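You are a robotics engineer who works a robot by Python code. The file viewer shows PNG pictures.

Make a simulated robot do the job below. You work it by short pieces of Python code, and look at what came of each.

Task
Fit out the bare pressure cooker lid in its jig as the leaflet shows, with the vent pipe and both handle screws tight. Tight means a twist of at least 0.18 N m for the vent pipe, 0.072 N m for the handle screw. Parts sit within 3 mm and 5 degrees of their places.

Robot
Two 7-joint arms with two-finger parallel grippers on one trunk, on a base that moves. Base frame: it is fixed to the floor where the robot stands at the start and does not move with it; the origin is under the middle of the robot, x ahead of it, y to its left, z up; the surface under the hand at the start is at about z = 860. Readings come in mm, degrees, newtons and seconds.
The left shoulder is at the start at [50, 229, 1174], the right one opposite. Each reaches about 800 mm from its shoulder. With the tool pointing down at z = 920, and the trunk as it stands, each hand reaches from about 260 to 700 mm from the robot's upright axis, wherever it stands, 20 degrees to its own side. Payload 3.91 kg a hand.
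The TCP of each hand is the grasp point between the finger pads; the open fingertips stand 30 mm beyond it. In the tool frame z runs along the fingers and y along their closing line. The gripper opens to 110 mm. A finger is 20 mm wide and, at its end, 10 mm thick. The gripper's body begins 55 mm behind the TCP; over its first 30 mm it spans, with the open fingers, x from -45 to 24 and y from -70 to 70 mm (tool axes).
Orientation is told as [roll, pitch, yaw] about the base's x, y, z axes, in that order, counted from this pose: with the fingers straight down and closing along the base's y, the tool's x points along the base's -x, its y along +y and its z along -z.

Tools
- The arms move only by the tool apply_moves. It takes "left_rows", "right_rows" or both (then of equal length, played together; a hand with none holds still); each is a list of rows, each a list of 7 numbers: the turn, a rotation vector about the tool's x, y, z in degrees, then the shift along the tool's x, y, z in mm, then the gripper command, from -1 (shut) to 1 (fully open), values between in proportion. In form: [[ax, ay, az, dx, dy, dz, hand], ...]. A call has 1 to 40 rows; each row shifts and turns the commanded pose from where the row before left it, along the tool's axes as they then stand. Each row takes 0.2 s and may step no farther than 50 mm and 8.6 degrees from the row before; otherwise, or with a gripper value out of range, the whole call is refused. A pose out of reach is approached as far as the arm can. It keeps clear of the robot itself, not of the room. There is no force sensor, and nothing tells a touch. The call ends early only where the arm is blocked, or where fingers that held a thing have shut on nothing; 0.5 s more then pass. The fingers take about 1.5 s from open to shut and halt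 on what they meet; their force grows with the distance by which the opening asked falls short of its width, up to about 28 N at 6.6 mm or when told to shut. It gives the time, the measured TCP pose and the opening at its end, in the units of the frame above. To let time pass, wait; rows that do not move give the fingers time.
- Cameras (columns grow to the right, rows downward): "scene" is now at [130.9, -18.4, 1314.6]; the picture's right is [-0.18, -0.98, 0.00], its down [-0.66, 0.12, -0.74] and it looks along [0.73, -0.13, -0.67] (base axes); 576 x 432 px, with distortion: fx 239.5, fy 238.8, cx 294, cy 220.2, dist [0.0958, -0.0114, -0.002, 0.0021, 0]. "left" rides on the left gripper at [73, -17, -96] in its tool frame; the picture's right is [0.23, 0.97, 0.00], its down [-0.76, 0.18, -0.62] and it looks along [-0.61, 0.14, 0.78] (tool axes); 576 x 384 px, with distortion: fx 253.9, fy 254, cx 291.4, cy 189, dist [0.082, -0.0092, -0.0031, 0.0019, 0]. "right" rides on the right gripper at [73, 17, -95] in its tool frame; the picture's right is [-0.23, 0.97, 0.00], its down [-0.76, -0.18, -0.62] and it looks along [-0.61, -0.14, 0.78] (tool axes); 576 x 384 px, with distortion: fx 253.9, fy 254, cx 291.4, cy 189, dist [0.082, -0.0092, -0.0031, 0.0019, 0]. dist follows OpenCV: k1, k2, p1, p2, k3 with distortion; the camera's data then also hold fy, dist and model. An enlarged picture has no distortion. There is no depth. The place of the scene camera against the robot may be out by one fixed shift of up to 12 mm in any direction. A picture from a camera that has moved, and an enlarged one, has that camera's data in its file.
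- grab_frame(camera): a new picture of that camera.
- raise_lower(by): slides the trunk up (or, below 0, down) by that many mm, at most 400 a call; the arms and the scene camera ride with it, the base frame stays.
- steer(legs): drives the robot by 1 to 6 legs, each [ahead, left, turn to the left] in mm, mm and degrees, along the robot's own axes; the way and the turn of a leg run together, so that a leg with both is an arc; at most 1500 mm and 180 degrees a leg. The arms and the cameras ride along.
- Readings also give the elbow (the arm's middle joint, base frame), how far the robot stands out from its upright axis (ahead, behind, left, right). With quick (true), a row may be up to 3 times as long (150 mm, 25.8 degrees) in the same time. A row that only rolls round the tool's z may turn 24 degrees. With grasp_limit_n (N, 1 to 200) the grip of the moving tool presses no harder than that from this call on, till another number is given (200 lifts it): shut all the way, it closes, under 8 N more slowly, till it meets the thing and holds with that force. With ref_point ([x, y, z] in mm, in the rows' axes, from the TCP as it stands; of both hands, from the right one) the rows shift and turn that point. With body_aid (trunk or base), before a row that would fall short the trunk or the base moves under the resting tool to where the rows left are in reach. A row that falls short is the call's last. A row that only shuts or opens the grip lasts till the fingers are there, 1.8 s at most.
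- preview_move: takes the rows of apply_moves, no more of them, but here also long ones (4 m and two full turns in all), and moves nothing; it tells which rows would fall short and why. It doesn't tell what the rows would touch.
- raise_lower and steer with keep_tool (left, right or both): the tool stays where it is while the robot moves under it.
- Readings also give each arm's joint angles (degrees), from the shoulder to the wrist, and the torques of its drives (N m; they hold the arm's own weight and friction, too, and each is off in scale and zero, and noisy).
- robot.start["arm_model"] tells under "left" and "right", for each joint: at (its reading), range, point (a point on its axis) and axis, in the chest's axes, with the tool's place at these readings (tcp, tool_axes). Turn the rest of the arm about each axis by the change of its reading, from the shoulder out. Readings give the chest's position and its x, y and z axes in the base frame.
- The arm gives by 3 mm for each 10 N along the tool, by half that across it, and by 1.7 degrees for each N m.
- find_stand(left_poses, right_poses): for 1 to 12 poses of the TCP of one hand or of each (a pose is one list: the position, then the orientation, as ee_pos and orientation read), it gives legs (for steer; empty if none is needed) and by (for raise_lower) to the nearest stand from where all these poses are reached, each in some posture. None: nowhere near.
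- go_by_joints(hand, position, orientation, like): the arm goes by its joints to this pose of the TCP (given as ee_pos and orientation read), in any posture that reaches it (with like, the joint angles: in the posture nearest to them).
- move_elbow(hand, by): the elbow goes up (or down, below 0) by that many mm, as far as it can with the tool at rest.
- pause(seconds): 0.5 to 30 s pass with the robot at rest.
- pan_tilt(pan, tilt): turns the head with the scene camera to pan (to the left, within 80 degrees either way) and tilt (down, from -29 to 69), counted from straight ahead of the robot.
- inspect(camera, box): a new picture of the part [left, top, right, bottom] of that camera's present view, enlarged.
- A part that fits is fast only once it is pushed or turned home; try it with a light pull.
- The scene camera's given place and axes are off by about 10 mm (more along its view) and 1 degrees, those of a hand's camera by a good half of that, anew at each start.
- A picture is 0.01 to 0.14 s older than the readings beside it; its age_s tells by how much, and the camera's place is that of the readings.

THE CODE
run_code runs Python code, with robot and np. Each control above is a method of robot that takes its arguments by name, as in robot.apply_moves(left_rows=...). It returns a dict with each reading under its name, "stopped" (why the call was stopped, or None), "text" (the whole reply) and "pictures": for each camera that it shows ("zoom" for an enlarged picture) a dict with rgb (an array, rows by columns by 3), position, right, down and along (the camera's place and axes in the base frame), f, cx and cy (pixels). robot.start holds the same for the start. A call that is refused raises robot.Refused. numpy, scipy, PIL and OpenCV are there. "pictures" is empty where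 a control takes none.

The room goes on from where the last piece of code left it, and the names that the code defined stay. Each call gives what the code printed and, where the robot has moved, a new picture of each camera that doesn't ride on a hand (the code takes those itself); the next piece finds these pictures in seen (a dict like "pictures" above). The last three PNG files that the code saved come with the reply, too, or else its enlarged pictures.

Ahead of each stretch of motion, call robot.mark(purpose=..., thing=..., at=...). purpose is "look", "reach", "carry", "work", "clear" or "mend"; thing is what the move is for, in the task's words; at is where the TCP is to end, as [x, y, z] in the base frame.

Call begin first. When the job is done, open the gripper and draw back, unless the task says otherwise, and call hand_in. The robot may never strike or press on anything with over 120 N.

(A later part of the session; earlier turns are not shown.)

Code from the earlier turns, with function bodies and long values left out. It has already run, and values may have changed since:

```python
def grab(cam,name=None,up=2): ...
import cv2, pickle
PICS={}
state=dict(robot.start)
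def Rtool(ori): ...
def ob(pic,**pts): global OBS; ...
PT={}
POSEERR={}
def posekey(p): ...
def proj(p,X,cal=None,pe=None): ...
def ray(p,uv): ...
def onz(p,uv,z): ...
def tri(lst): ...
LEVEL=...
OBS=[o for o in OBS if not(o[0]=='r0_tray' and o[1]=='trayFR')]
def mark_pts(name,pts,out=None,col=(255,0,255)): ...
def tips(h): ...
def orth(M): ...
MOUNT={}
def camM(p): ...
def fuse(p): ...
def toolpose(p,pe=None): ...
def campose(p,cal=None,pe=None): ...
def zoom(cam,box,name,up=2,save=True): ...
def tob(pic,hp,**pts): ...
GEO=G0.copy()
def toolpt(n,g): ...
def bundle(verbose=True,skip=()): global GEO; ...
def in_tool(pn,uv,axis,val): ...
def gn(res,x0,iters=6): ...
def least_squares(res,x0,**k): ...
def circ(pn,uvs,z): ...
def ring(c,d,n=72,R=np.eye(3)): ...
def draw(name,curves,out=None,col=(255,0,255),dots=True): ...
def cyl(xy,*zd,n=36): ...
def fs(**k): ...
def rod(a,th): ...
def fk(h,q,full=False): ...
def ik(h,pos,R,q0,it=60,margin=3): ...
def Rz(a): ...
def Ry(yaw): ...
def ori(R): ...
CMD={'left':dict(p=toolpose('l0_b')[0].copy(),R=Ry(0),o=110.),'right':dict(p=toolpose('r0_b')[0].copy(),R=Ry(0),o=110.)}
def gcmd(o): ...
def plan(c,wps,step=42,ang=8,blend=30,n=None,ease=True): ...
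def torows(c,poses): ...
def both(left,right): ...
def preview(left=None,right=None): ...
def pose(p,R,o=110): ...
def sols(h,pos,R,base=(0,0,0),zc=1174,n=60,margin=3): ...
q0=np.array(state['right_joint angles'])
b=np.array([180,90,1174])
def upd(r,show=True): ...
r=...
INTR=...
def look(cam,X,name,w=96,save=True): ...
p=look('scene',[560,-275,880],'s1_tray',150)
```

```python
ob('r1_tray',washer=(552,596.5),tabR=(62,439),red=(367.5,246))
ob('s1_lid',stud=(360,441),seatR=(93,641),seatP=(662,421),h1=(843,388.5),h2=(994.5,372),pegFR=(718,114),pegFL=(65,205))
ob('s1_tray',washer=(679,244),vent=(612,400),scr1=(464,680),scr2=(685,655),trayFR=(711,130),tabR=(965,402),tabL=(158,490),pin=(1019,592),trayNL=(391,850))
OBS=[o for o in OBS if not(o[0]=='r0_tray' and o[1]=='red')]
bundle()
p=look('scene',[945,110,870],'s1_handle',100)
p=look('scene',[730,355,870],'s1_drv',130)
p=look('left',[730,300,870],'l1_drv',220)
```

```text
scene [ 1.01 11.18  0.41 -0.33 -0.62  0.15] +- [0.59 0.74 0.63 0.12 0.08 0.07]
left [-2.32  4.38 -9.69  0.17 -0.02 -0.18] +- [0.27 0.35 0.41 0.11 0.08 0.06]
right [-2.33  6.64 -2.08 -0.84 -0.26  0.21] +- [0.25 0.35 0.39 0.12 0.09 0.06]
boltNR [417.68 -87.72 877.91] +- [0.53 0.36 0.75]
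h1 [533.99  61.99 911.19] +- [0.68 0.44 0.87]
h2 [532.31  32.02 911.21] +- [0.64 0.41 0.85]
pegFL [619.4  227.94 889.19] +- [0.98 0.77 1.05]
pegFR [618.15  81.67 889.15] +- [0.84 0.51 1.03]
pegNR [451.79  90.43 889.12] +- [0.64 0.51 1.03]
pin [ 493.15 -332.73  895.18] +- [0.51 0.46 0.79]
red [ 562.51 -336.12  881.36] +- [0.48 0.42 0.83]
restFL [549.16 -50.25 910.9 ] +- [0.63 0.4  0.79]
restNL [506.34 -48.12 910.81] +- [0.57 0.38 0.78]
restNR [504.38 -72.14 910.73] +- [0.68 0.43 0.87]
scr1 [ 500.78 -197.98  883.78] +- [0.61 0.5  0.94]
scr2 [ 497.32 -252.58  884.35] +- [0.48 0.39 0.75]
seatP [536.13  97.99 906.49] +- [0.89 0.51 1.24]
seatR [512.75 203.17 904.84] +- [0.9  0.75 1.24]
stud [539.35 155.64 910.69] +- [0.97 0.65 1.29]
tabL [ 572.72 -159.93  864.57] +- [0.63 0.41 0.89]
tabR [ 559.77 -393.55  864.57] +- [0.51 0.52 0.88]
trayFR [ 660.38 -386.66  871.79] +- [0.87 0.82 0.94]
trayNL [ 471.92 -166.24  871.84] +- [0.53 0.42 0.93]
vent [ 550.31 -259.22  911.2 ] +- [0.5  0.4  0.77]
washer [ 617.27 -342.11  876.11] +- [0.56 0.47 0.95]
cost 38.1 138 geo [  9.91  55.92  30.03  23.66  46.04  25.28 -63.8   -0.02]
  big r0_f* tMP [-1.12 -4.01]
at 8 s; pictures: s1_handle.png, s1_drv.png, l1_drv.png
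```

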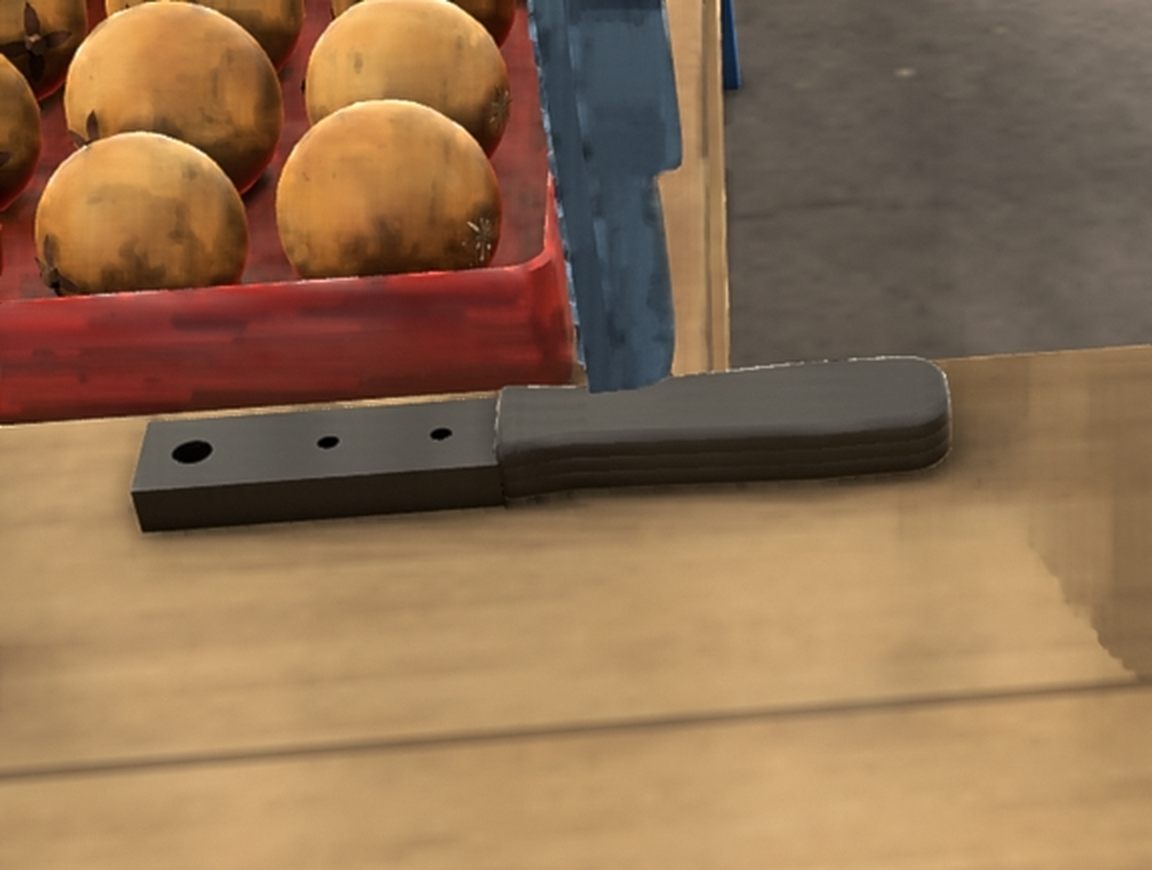

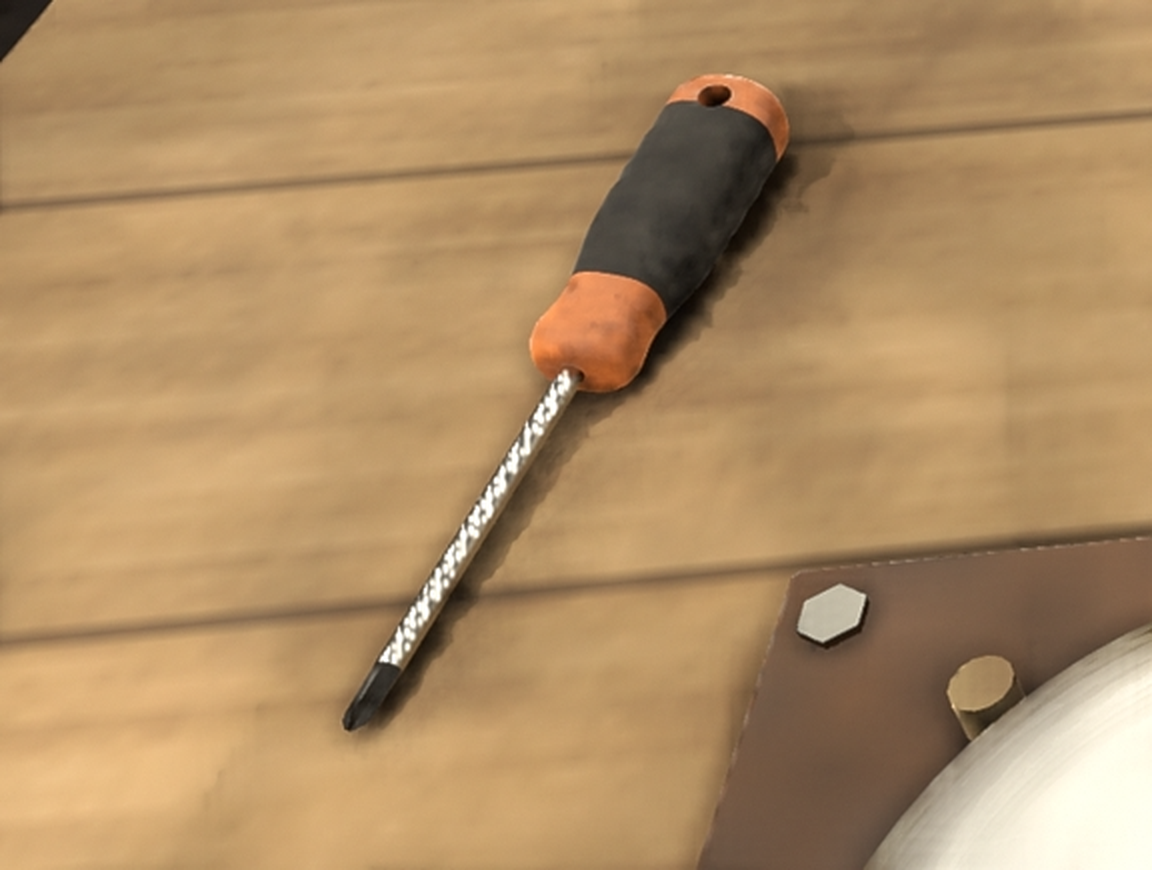

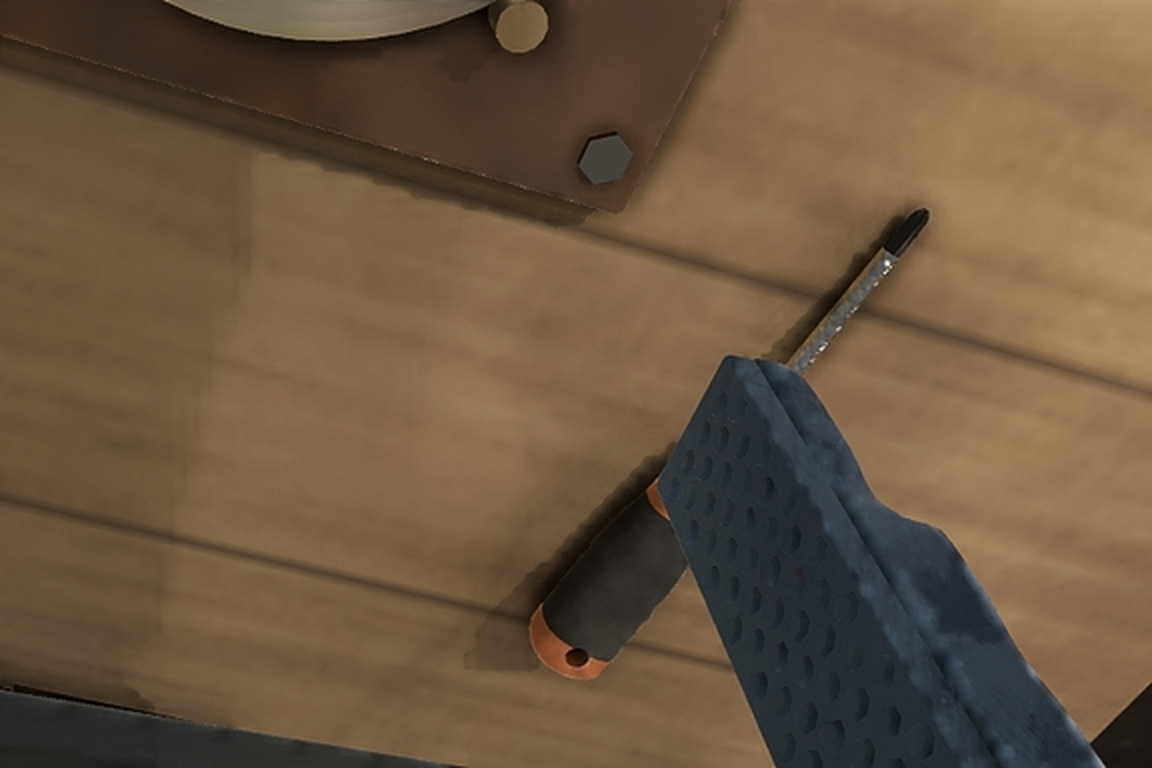

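```python
ob('s1_drv',dTip=(348,727),dHole=(715,96),boltFL=(832,614),pegFL=(981,683),dCol=(570,375))
ob('l1_drv',dTip=(924,211),dHole=(576,657),boltFL=(606,159),pegFL=(522,26))
ob('s_drv',dTip=(286,779),dHole=(745,117),boltFL=(866,648),pegFL=(1033,696),dCol=(561,427))
ob('s1_handle',HP=(192,451),H1=(328,442),H2=(441,434),Hc=(132,492),Hcb=(142,531))
ob('s_handle',HP=(166,433),H1=(316,423),H2=(441,414.5),Hc=(95,470),Hcb=(111,520))
LEVEL+=[('HP','H1'),('H1','H2'),('boltFL','boltNR')]
bundle(['dTip','dHole','dCol','HP','H1','H2','Hc','Hcb','washer','trayFR'])
def go(left=None,right=None,show=True,**kw):
    k=both(left,right); n=len(next(iter(k.values())))
    for i in range(0,n,40):
        r=upd(robot.apply_moves(**{a:b[i:i+40] for a,b in k.items()},**kw),False)
        if r['stopped']: print(r['text']); break
    for h,ps in (('left',left),('right',right)):
        if ps:
            CMD[h]=dict(ps[-1])
            if r['stopped']: CMD[h]['p']=np.array(r[h+'_ee_pos']); CMD[h]['R']=Rtool(r[h+'_orientation'])
            if show: print(h,'t',r['clock'],'cmd',CMD[h]['p'],ori(CMD[h]['R']),'read',r[h+'_ee_pos'],r[h+'_orientation'],'open',r[h+'_opening'],'\n    q',r[h+'_joint angles'],'tq',r[h+'_joint torques'],'chest z',r['chest position'][2])
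    extra=[l for l in r['text'].split('\n') if l.split(':')[0] not in robot.start]
    if extra: print(extra)
    if r['stopped']: raise RuntimeError('stopped: '+str(r['stopped']))
    return r
def PR(*w,**k): return plan(CMD['right'],w,**k)
def PL(*w,**k): return plan(CMD['left'],w,**k)
CMD['right']=pose([600,-335,1000],-20); CMD['left']=pose(toolpose('l1_drv')[0],0.05)
go(left=PL(([620,440,1130],70,70)),right=PR(([617.3,-342.1,950],-20,50),([617.3,-342.1,912],-20,42),step=20))
p=look('right',PT['washer'],'r2_w',150); print(p['tcp'],p['tc'])
draw('r2_w',cyl(PT['washer'],(876.1,24),(876.1,8.7)))
```

```text
scene [ 0.92 11.04  0.48 -0.38 -0.62  0.12] +- [0.58 0.68 0.56 0.11 0.08 0.07]
left [-2.41  4.43 -9.64  0.19  0.01 -0.18] +- [0.26 0.33 0.39 0.11 0.08 0.06]
right [-2.32  6.73 -2.03 -0.79 -0.28  0.19] +- [0.24 0.33 0.38 0.11 0.08 0.06]
H1 [948.46 174.97 872.48] +- [2.53 0.86 1.7 ]
H2 [946.84 144.91 872.49] +- [2.53 0.78 1.71]
HP [950.6  210.88 872.47] +- [2.56 0.96 1.71]
Hc [933.36 224.85 873.42] +- [3.3  1.16 2.16]
Hcb [936.54 226.   858.07] +- [3.33 1.17 2.23]
dCol [749.14 357.48 869.86] +- [2.17 1.49 1.86]
dHole [834.2  333.95 890.39] +- [1.94 1.2  1.6 ]
dTip [650.53 380.46 864.12] +- [1.06 0.97 1.12]
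trayFR [ 660.3  -386.71  871.46] +- [0.85 0.8  0.87]
washer [ 617.22 -342.19  875.77] +- [0.53 0.44 0.85]
cost 43.5 162 geo [  9.9   55.91  30.03  23.58  46.04  25.28 -63.78  -0.03]
left t 11.0 cmd [ 620.  440. 1130.] [ 0.  0. 70.] read [622.4, 438.5, 1129.0] [-0.1, 0.2, 70.0] open 71.8 
    q [114.5, 64.3, -95.2, 97.9, -76.8, 105.0, -75.1] tq [8.61, -1.67, 5.44, -1.38, -0.22, -0.01, -0.16] chest z 1174.5
right t 11.0 cmd [ 617.3 -342.1  912. ] [  0.   0. -20.] read [617.7, -342.0, 912.7] [0.1, 0.0, -19.9] open 41.5 
    q [86.6, 73.9, -99.0, 95.3, -92.0, 77.9, -138.6] tq [9.87, 0.2, 5.87, -0.47, 0.11, -0.05, -0.07] chest z 1174.5
["left joints allow a turn about the tool's z of: [90.0, -250.0]", "right joints allow a turn about the tool's z of: [310.0, -30.0]"]
[ 617.7 -342.   912.7] [ 617.67 -340.83  910.53]
at 11 s; pictures: scene, r2_w.png
```

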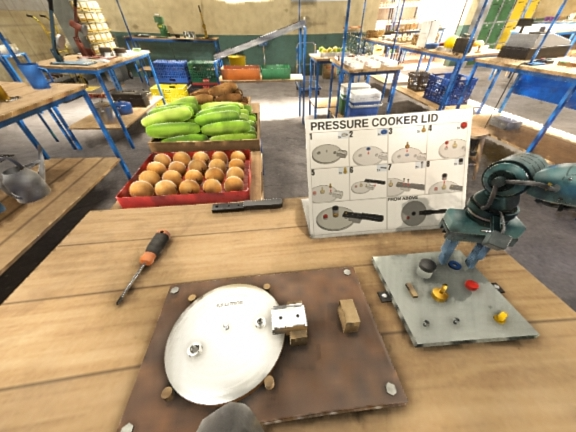

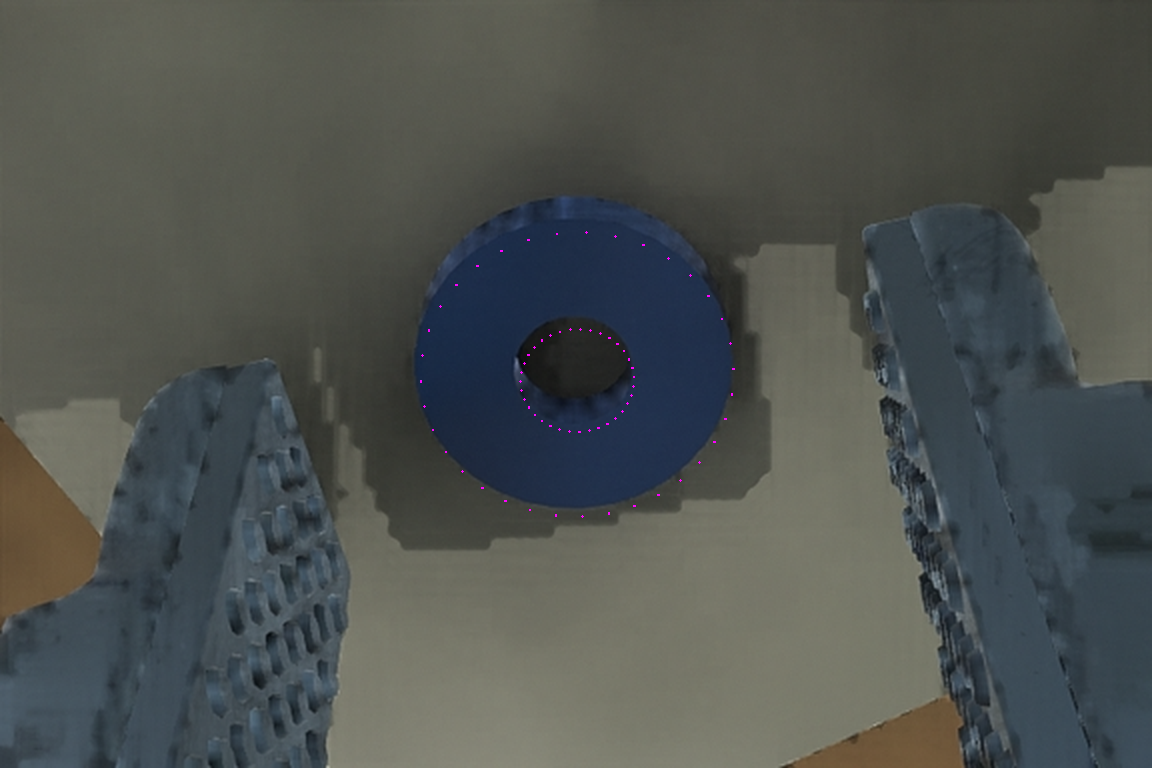

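```python
ob('r2_w',washer=(573,371))
p=look('scene',[612,-320,885],'s2_w',96)
import inspect as _i
bundle(['washer','trayFR','trayNL'])
T,R=toolpose('r2_w'); print(T,R.T@(PT['washer']-T))
print(in_tool('r2_w',(272,358),2,30),in_tool('r2_w',(350,575),2,30),in_tool('r2_w',(863,229),2,30))
print(circ('r2_w',[(415,365),(733,365),(575,508),(570,218)],PT['washer'][2]),circ('r2_w',[(570,196),(480,222),(660,222)],PT['washer'][2]-4))
o=state['right_opening']/2+1
draw('s2_w',[T+R@np.array([sx*10,sy*o,30]) for sx in(-1,1) for sy in(-1,1)]+cyl(PT['washer'],(PT['washer'][2],24)))
```

```text
scene [ 0.88 10.77  0.47 -0.44 -0.61  0.12] +- [0.57 0.63 0.56 0.1  0.07 0.07]
left [-2.43  4.6  -9.63  0.25  0.02 -0.17] +- [0.24 0.3  0.39 0.09 0.08 0.05]
right [-2.29  6.9  -2.01 -0.72 -0.28  0.19] +- [0.23 0.29 0.38 0.1  0.08 0.06]
trayFR [ 659.81 -386.54  871.32] +- [0.76 0.73 0.87]
trayNL [ 471.5  -166.32  871.38] +- [0.45 0.38 0.86]
washer [ 616.84 -342.14  875.55] +- [0.45 0.37 0.84]
cost 44.3 164 geo [  9.9   55.91  30.03  23.48  46.04  25.28 -63.81  -0.03]
[ 617.92 -341.4   911.71] [ 0.75 -1.12 36.15]
[  9.98 -21.63  30.  ] [ -9.34 -21.64  30.  ] [ 9.81 21.74 30.  ]
(array([ 616.8 , -342.04]), np.float64(24.41903611640093)) (array([ 616.71, -342.38]), np.float64(24.670153002303554))
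at 11 s; pictures: s2_w.png
```

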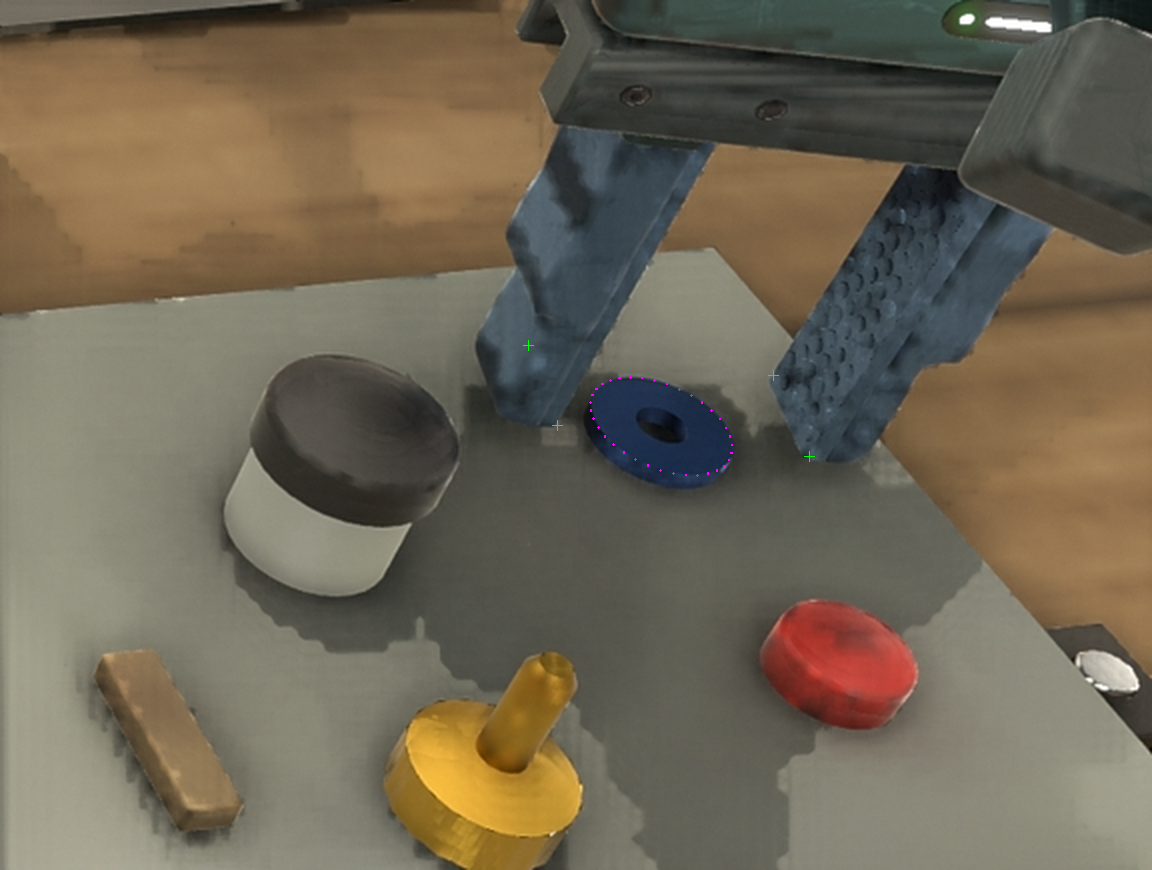

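```python
def grip(h,o,limit=None,show=True):
    kw={} if limit is None else dict(grasp_limit_n=limit)
    return go(**{h:[dict(CMD[h],o=o)]},show=show,**kw)
ps=PR(([616.4,-342.8,902.7],None,None),step=6)
go(right=ps+[dict(ps[-1],o=0)],grasp_limit_n=12)
p=look('right',PT['washer'],'r3_w',120); print(p['tcp'],p['tc'])
T,R=toolpose('r3_w')
draw('r3_w',[ring(T+R@[0,0,26.6],d,36,R) for d in (24.3,8.7)])
```

```text
right t 13.2 cmd [ 616.4 -342.8  902.7] [  0.   0. -20.] read [617.6, -341.0, 903.2] [0.0, -0.1, -19.9] open 23.2 
    q [85.7, 73.9, -99.2, 95.1, -92.5, 76.7, -138.5] tq [7.34, 0.88, 4.47, -1.07, -0.01, -0.08, -0.11] chest z 1174.5
["right joints allow a turn about the tool's z of: [310.0, -30.0]"]
[ 617.6 -341.   903.2] [ 616.71 -342.67  905.08]
at 13 s; pictures: scene, r3_w.png
```

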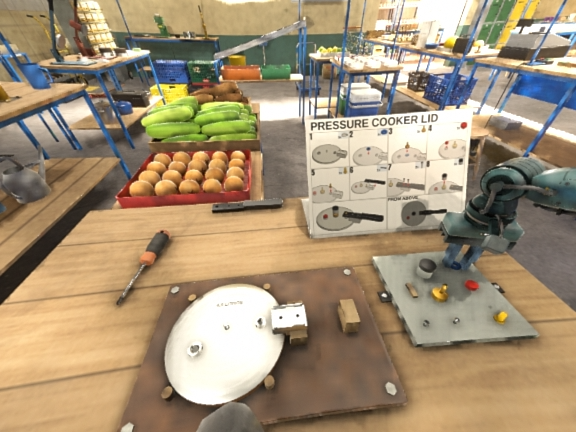

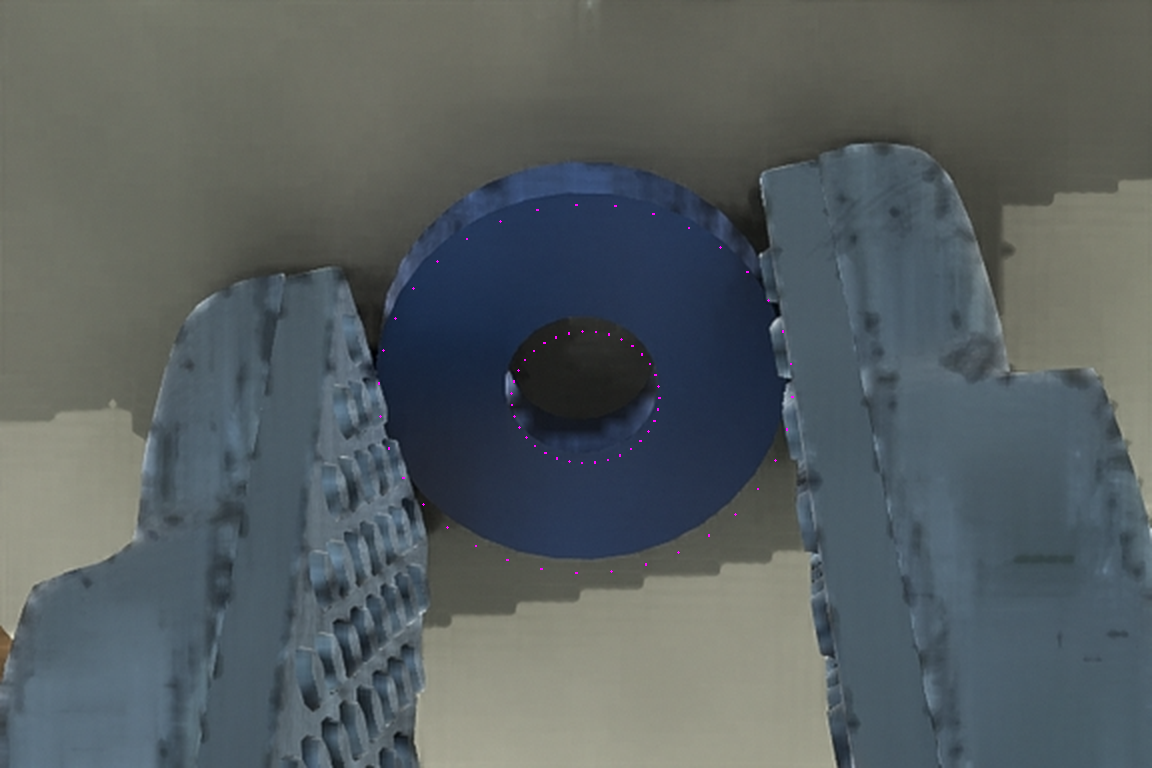

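```python
def fuse(p):
    t0,M0=MOUNT[p['cam']]; Rc=camM(p)@M0.T
    R=orth(Rc+p['R']); tc=np.array(p['position'])-R@t0
    p['T']=(tc+p['tcp'])/2; p['RT']=R; p['tc']=tc; p['Rc']=Rc; p['cmd']=dict(CMD[p['cam']]); p['q']=np.array(state[p['cam']+'_joint angles'])
    if np.linalg.norm(p['T']-p['cmd']['p'])<2.5: p['T']=(p['T']+p['cmd']['p'])/2
robot.mark(purpose='carry',thing='blue washer',at=[539,155.5,930])
go(right=PR(([616.4,-342.8,978],-20,0),([539,155.5,978],-20,0),blend=25))
p=look('right',[539,155.5,925],'r4_a',120); print(p['tcp'],p['tc'])
T,R=toolpose('r4_a')
draw('r4_a',[ring(T+R@[0.4,0,27.2],d,36,R) for d in (24.3,8.7)]+[PT['stud']])
p=look('right',[539,130,905],'r4_b',380)
p=look('scene',[539,155.5,925],'s4',96)
draw('s4',[ring(T+R@[0.4,0,27.2],d,36,R) for d in (24.3,8.7)]+[PT['stud']])
```

```text
right t 16.9 cmd [539.  155.5 978. ] [  0.   0. -20.] read [539.6, 157.2, 976.9] [0.0, -0.1, -19.9] open 23.2 
    q [91.9, 4.4, -92.9, 99.2, -88.7, 87.0, -65.4] tq [12.52, -0.1, 6.01, -0.52, 0.06, -0.22, -0.05] chest z 1173.0
["right joints allow a turn about the tool's z of: [240.0, -100.0]"]
[539.6 157.2 976.9] [539.76 156.92 975.39]
at 17 s; pictures: scene, r4_a.png, r4_b.png, s4.png
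```

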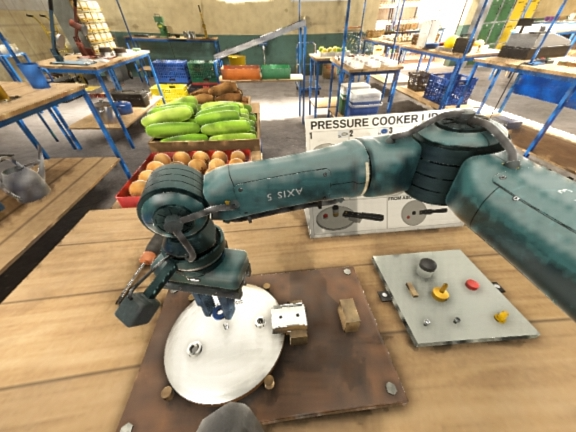

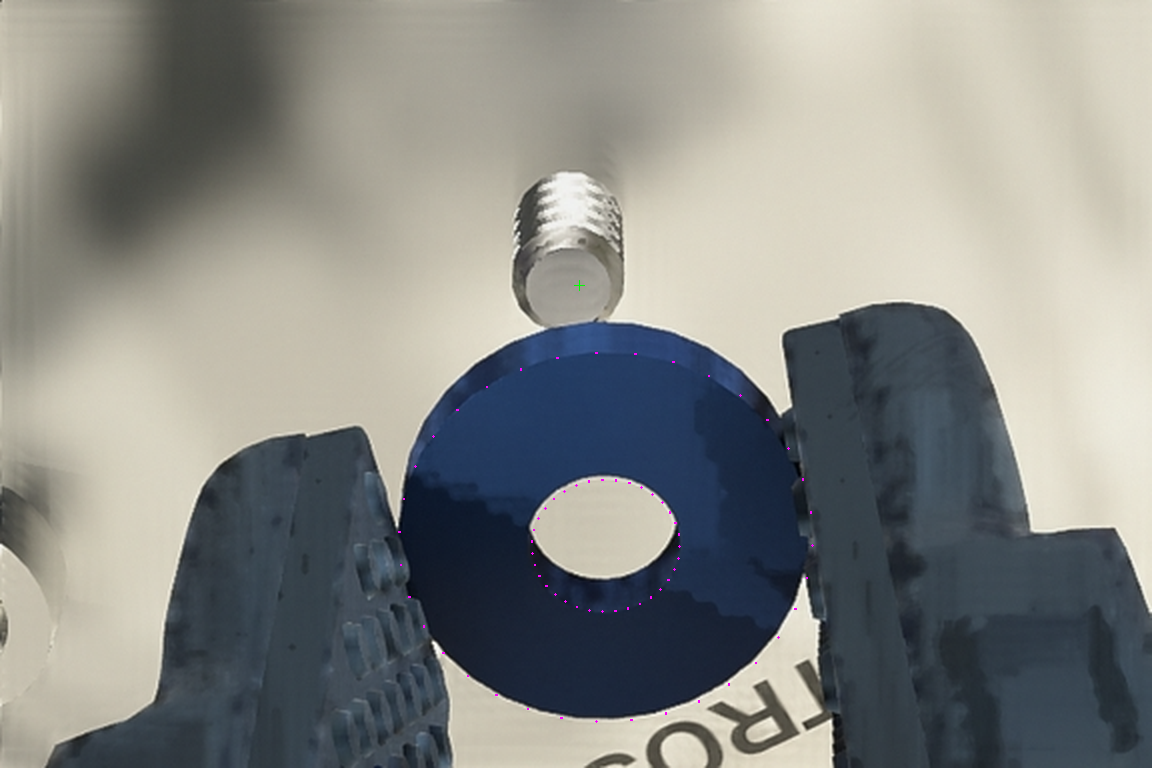

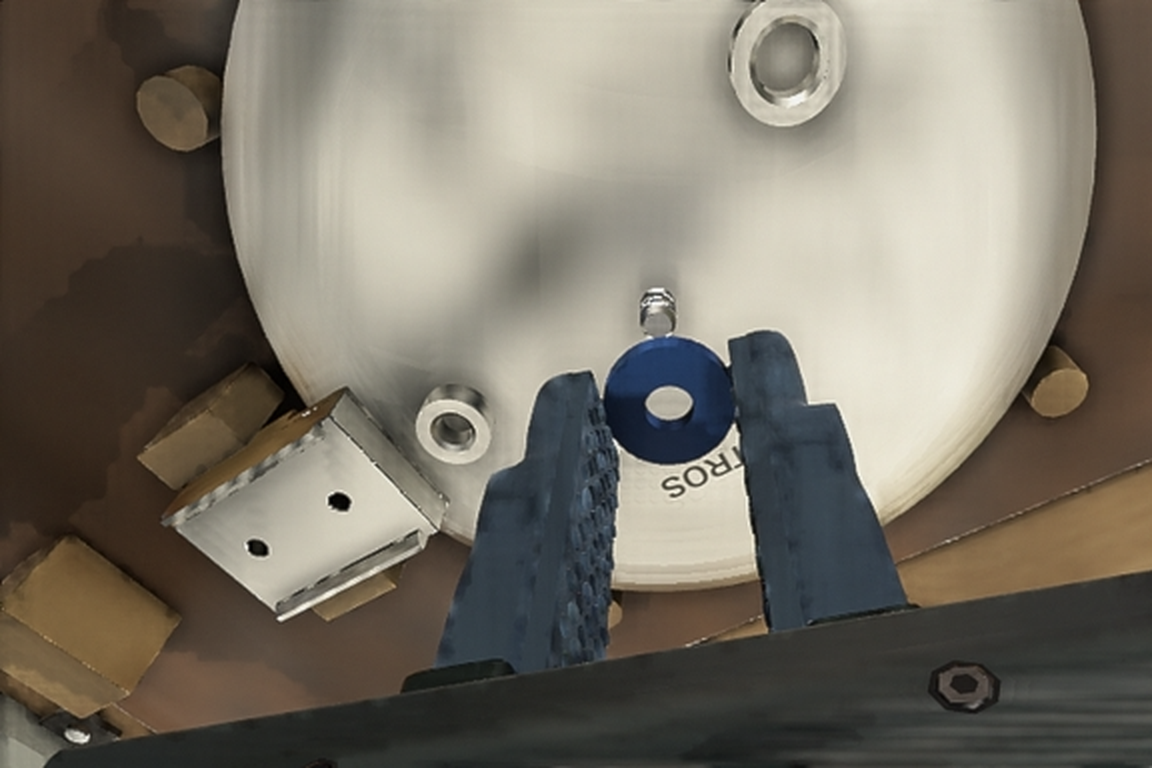

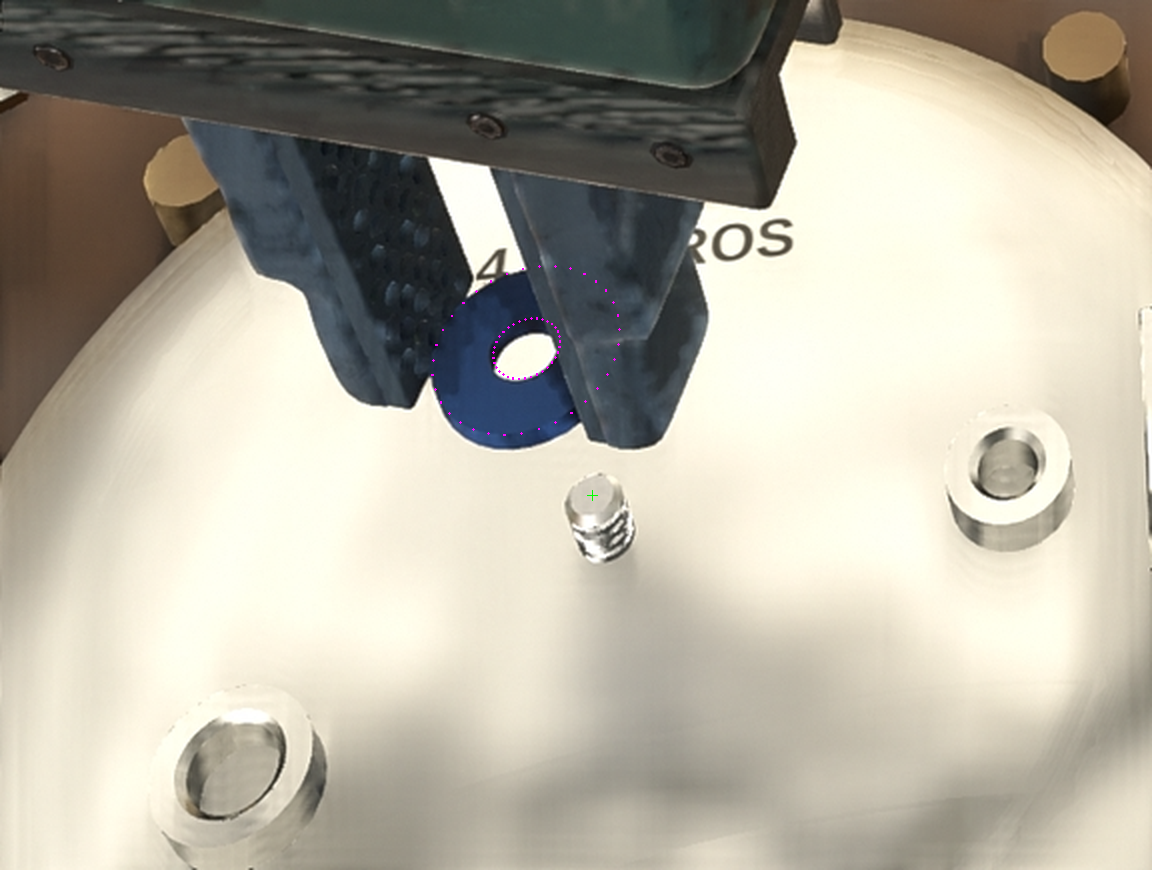

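```python
ob('r4_a',stud=(567.5,289))
ob('r4_b',seatR=(784,62),seatP=(451,431),h1=(339,501),h2=(258,548),pegNR=(172,113),pegFL=(1059,392))
ob('s4',stud=(594,494),seatR=(230,764),seatP=(1007,464),pegFR=(1084,46))
tob('s4','r4_a',b2=(52,57),b3=(486,125),b4=(671,155))
bundle(['stud','seatR','seatP','h1','h2','trayNL'])
T,R=toolpose('r4_a'); print(T,ori(R),R.T@(PT['stud']-T))
w=tri([('r4_a',(603.5,543)),('s4',(525,350))]); print('washer',w,R.T@(w-T), PT['stud']-w)
print(circ('r4_a',[(525,288),(610,288),(568,249),(566,329)],PT['stud'][2]))
s=PT['stud']
C=cyl(s,(s[2],6),(s[2]-1.5,8),(s[2]-12,8))+cyl(PT['seatR'],(PT['seatR'][2],14),(PT['seatR'][2],21),(PT['seatR'][2]-8,21))+cyl(PT['seatP'],(PT['seatP'][2],11),(PT['seatP'][2],18),(PT['seatP'][2]-8,18))
draw('r4_a',C);draw('s4',C)
```

```text
scene [ 1.08 10.86  0.43 -0.43 -0.62  0.11] +- [0.49 0.59 0.51 0.08 0.06 0.06]
left [-2.43  4.65 -9.6   0.27  0.02 -0.18] +- [0.23 0.27 0.38 0.08 0.07 0.05]
right [-2.32  6.94 -1.99 -0.7  -0.26  0.19] +- [0.22 0.27 0.37 0.09 0.07 0.05]
h1 [533.14  61.78 911.23] +- [0.39 0.28 0.52]
h2 [531.62  31.87 911.2 ] +- [0.37 0.27 0.51]
seatP [534.77  97.59 907.36] +- [0.42 0.28 0.62]
seatR [510.69 201.88 907.01] +- [0.46 0.38 0.73]
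stud [538.64 155.32 910.63] +- [0.4  0.3  0.57]
trayNL [ 471.3  -166.31  871.88] +- [0.42 0.37 0.75]
cost 55.6 192 geo [  9.9   55.9   30.03  23.46  46.02  25.25 -63.81  -0.04]
[539.86 157.28 976.04] [ -0.01  -0.06 -19.92] [ 0.55 -2.25 65.41]
washer [539.3  157.38 948.4 ] [ 0.59 -0.09 27.64] [ -0.66  -2.06 -37.77]
(array([538.71, 155.29]), np.float64(5.983444812148945))
at 17 s; pictures: r4_a.png, s4.png
```

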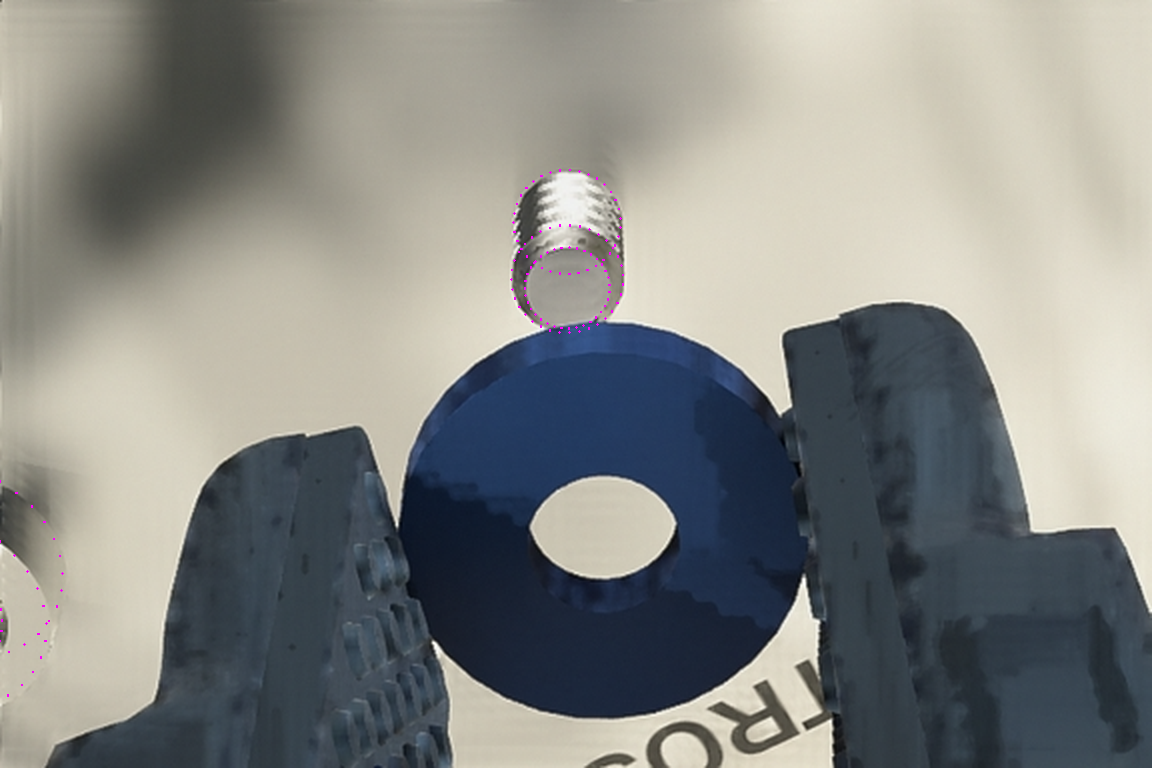

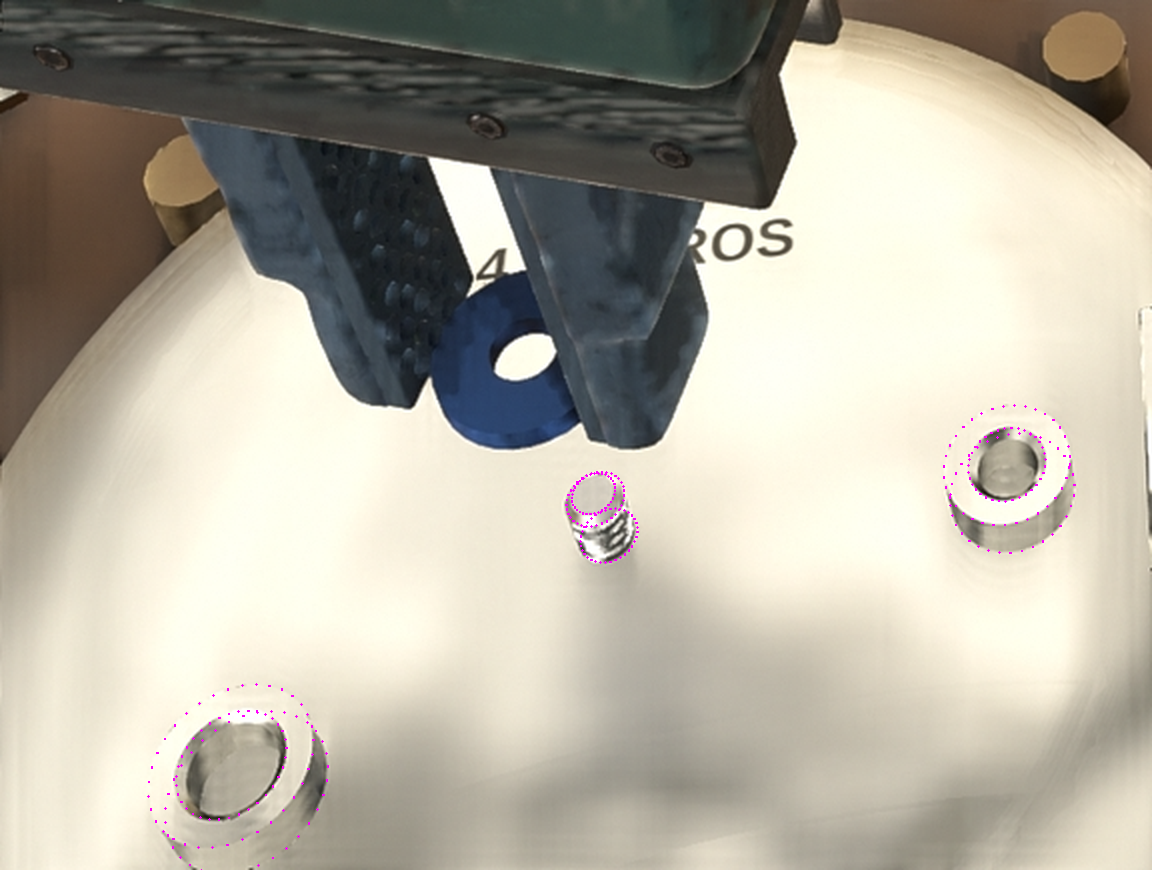

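```python
CHEST=[np.array([185.15,89.7,1174.3]),Rz(0.05)]
def fkw(h,q=None):
    t,R=fk(h,state[h+'_joint angles'] if q is None else q); return CHEST[0]+CHEST[1]@t,CHEST[1]@R
for n in ('r2_w','r4_a'):
    q=PICS[n].get('q',[86.6, 73.9, -99.0, 95.3, -92.0, 77.9, -138.6]); print(n,fkw('right',q)[0]-toolpose(n)[0])
print(state['chest position'],state['chest axes'])
go(right=PR(([538.5,154.0,946],-20,0),step=14))
print(state['chest position'],state['chest axes'])
p=look('right',[539,155.5,915],'r5_a',200); print(p['tcp'],p['tc'],fkw('right')[0])
p=look('scene',[539,155.5,915],'s5',96)
```

```text
r2_w [ 1.91  0.3  -0.48]
r4_a [1.41 0.21 2.22]
[183.6, 90.9, 1173.0] [[1.0, -0.0009, 0.0], [0.0009, 1.0, 0.0], [0.0, 0.0, 1.0]]
right t 18.0 cmd [538.5 154.  946. ] [  0.   0. -20.] read [539.5, 155.8, 945.8] [0.0, -0.1, -19.9] open 23.2 
    q [89.2, 4.5, -95.7, 99.3, -91.9, 84.4, -65.2] tq [12.54, 0.05, 5.89, -0.4, 0.1, -0.13, -0.07] chest z 1173.0
["right joints allow a turn about the tool's z of: [240.0, -100.0]"]
[183.6, 91.0, 1173.0] [[1.0, -0.0009, 0.0], [0.0009, 1.0, 0.0], [0.0, 0.0, 1.0]]
[539.5 155.8 945.8] [540.2  156.71 945.82] [540.45 156.   948.31]
at 18 s; pictures: scene, r5_a.png, s5.png
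```

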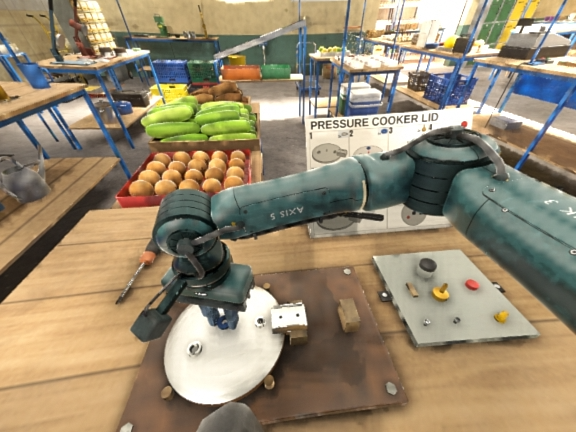

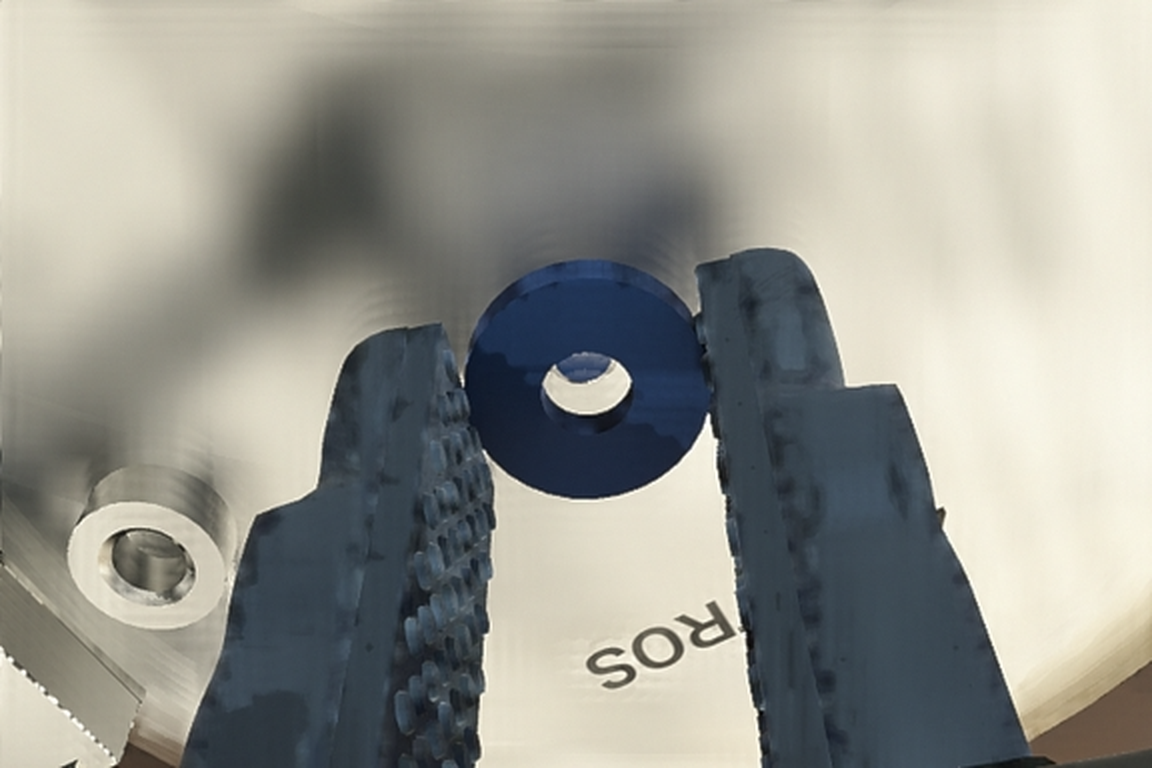

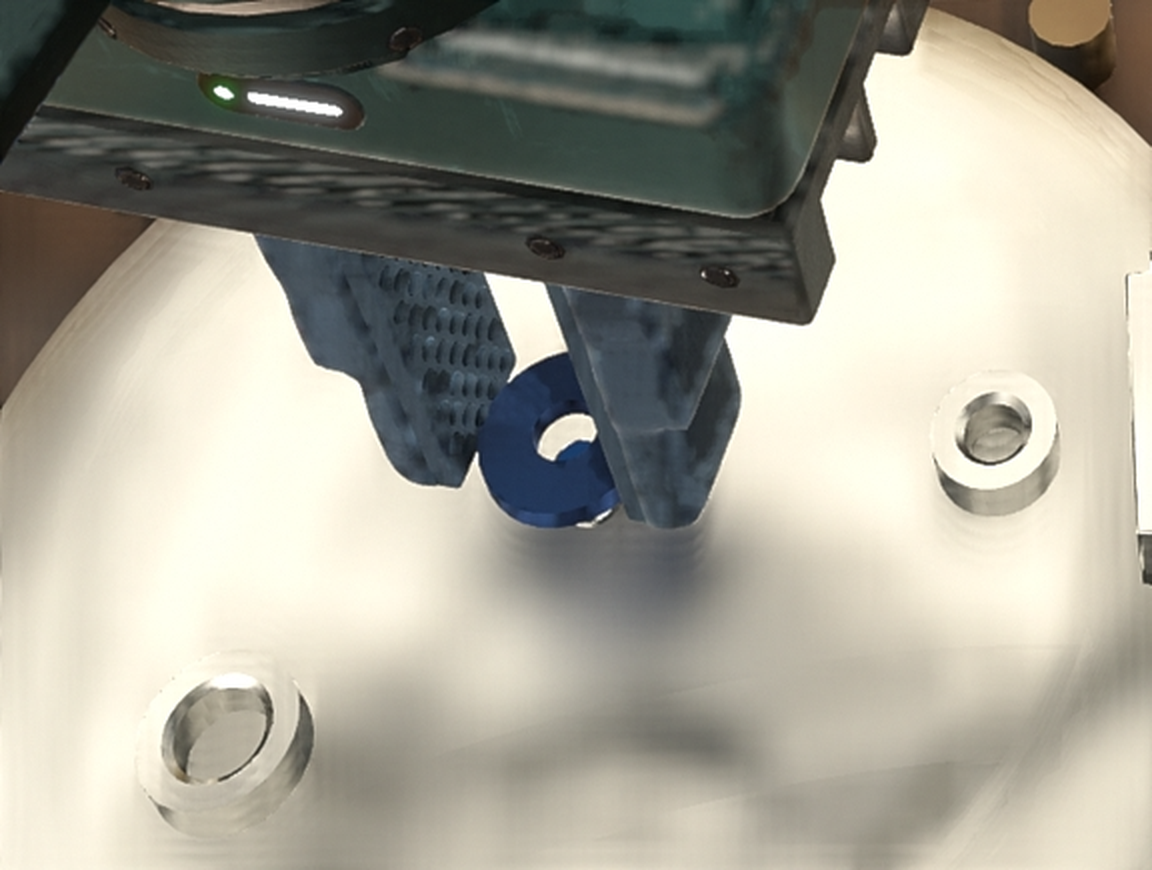

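```python
def locate(hp,world,tool=None,show=True):
    """world: {pic:{name:uv}}, tool: {scene pic:{name:uv}}; solves only the pose errors"""
    tool=tool or {}
    keys=sorted({posekey(PICS[n]) for n in list(world)+list(tool)+[hp]})
    def res(x,raw=False):
        PE=dict(zip(keys,x.reshape(-1,6))); r=[]
        for pn,d in world.items():
            p=PICS[pn]
            for n,uv in d.items():
                X=PT[n]; sig=np.hypot(1.2,.12*p['f']*p['up']/np.linalg.norm(X-p['position'])); r.append((proj(p,X,None,PE[posekey(p)])-uv)/(1 if raw else sig))
        T,R=toolpose(PICS[hp],PE[posekey(PICS[hp])])
        for pn,d in tool.items():
            p=PICS[pn]
            for n,uv in d.items(): r.append((proj(p,T+R@(TP[n] if n in TP else toolpt(n,GEO)),None,PE[posekey(p)])-uv)/(1 if raw else 1.4))
        if not raw: r.append((x.reshape(-1,6)/np.array([.7,.7,.7,.08,.08,.08])).ravel())
        return np.concatenate(r)
    s=gn(res,np.zeros(6*len(keys)))
    for k,v in zip(keys,s.x.reshape(-1,6)): POSEERR[k]=v.copy()
    T,R=toolpose(hp); h=PICS[hp]['cam']
    if show: print('T',T,ori(R),'T-cmd',T-PICS[hp]['cmd']['p'],'fk-T',fkw(h,PICS[hp]['q'])[0]-T,'res',res(s.x,True).round(1))
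    return T,R
TP={'w':np.array([0.59,-0.09,27.64])}
T,R=locate('r5_a',{'r5_a':dict(seatP=(147,566)),'s5':dict(seatP=(993,427),seatR=(217,729))},{'s5':dict(b2=(133,179),b3=(544,247),b4=(718,276))})
print(PT['stud']-(T+R@TP['w']))
```

```text
T [539.19 155.4  945.94] [ -0.01  -0.03 -19.93] T-cmd [ 0.69  1.4  -0.06] fk-T [1.26 0.6  2.37] res [-0.7  0.4 -0.7  1.1  0.5 -0.5 -0.9 -0.7  0.1  0.1  0.9  0.3]
[ 0.02 -0.18 -7.66]
at 18 s; pictures: none, as the robot has not moved
```

```python
go(right=PR(([538.5,153.85,931],-20,0),step=5))
p=look('right',[539,155.5,905],'r6_a',150)
```

```text
right t 19.4 cmd [538.5  153.85 931.  ] [  0.   0. -20.] read [540.1, 155.0, 930.0] [0.0, -0.1, -19.9] open 23.2 
    q [87.7, 4.4, -97.2, 98.9, -93.5, 83.1, -65.3] tq [12.4, -0.62, 6.02, -0.52, 0.07, -0.16, -0.07] chest z 1173.0
["right joints allow a turn about the tool's z of: [240.0, -100.0]"]
at 19 s; pictures: scene, r6_a.png
```

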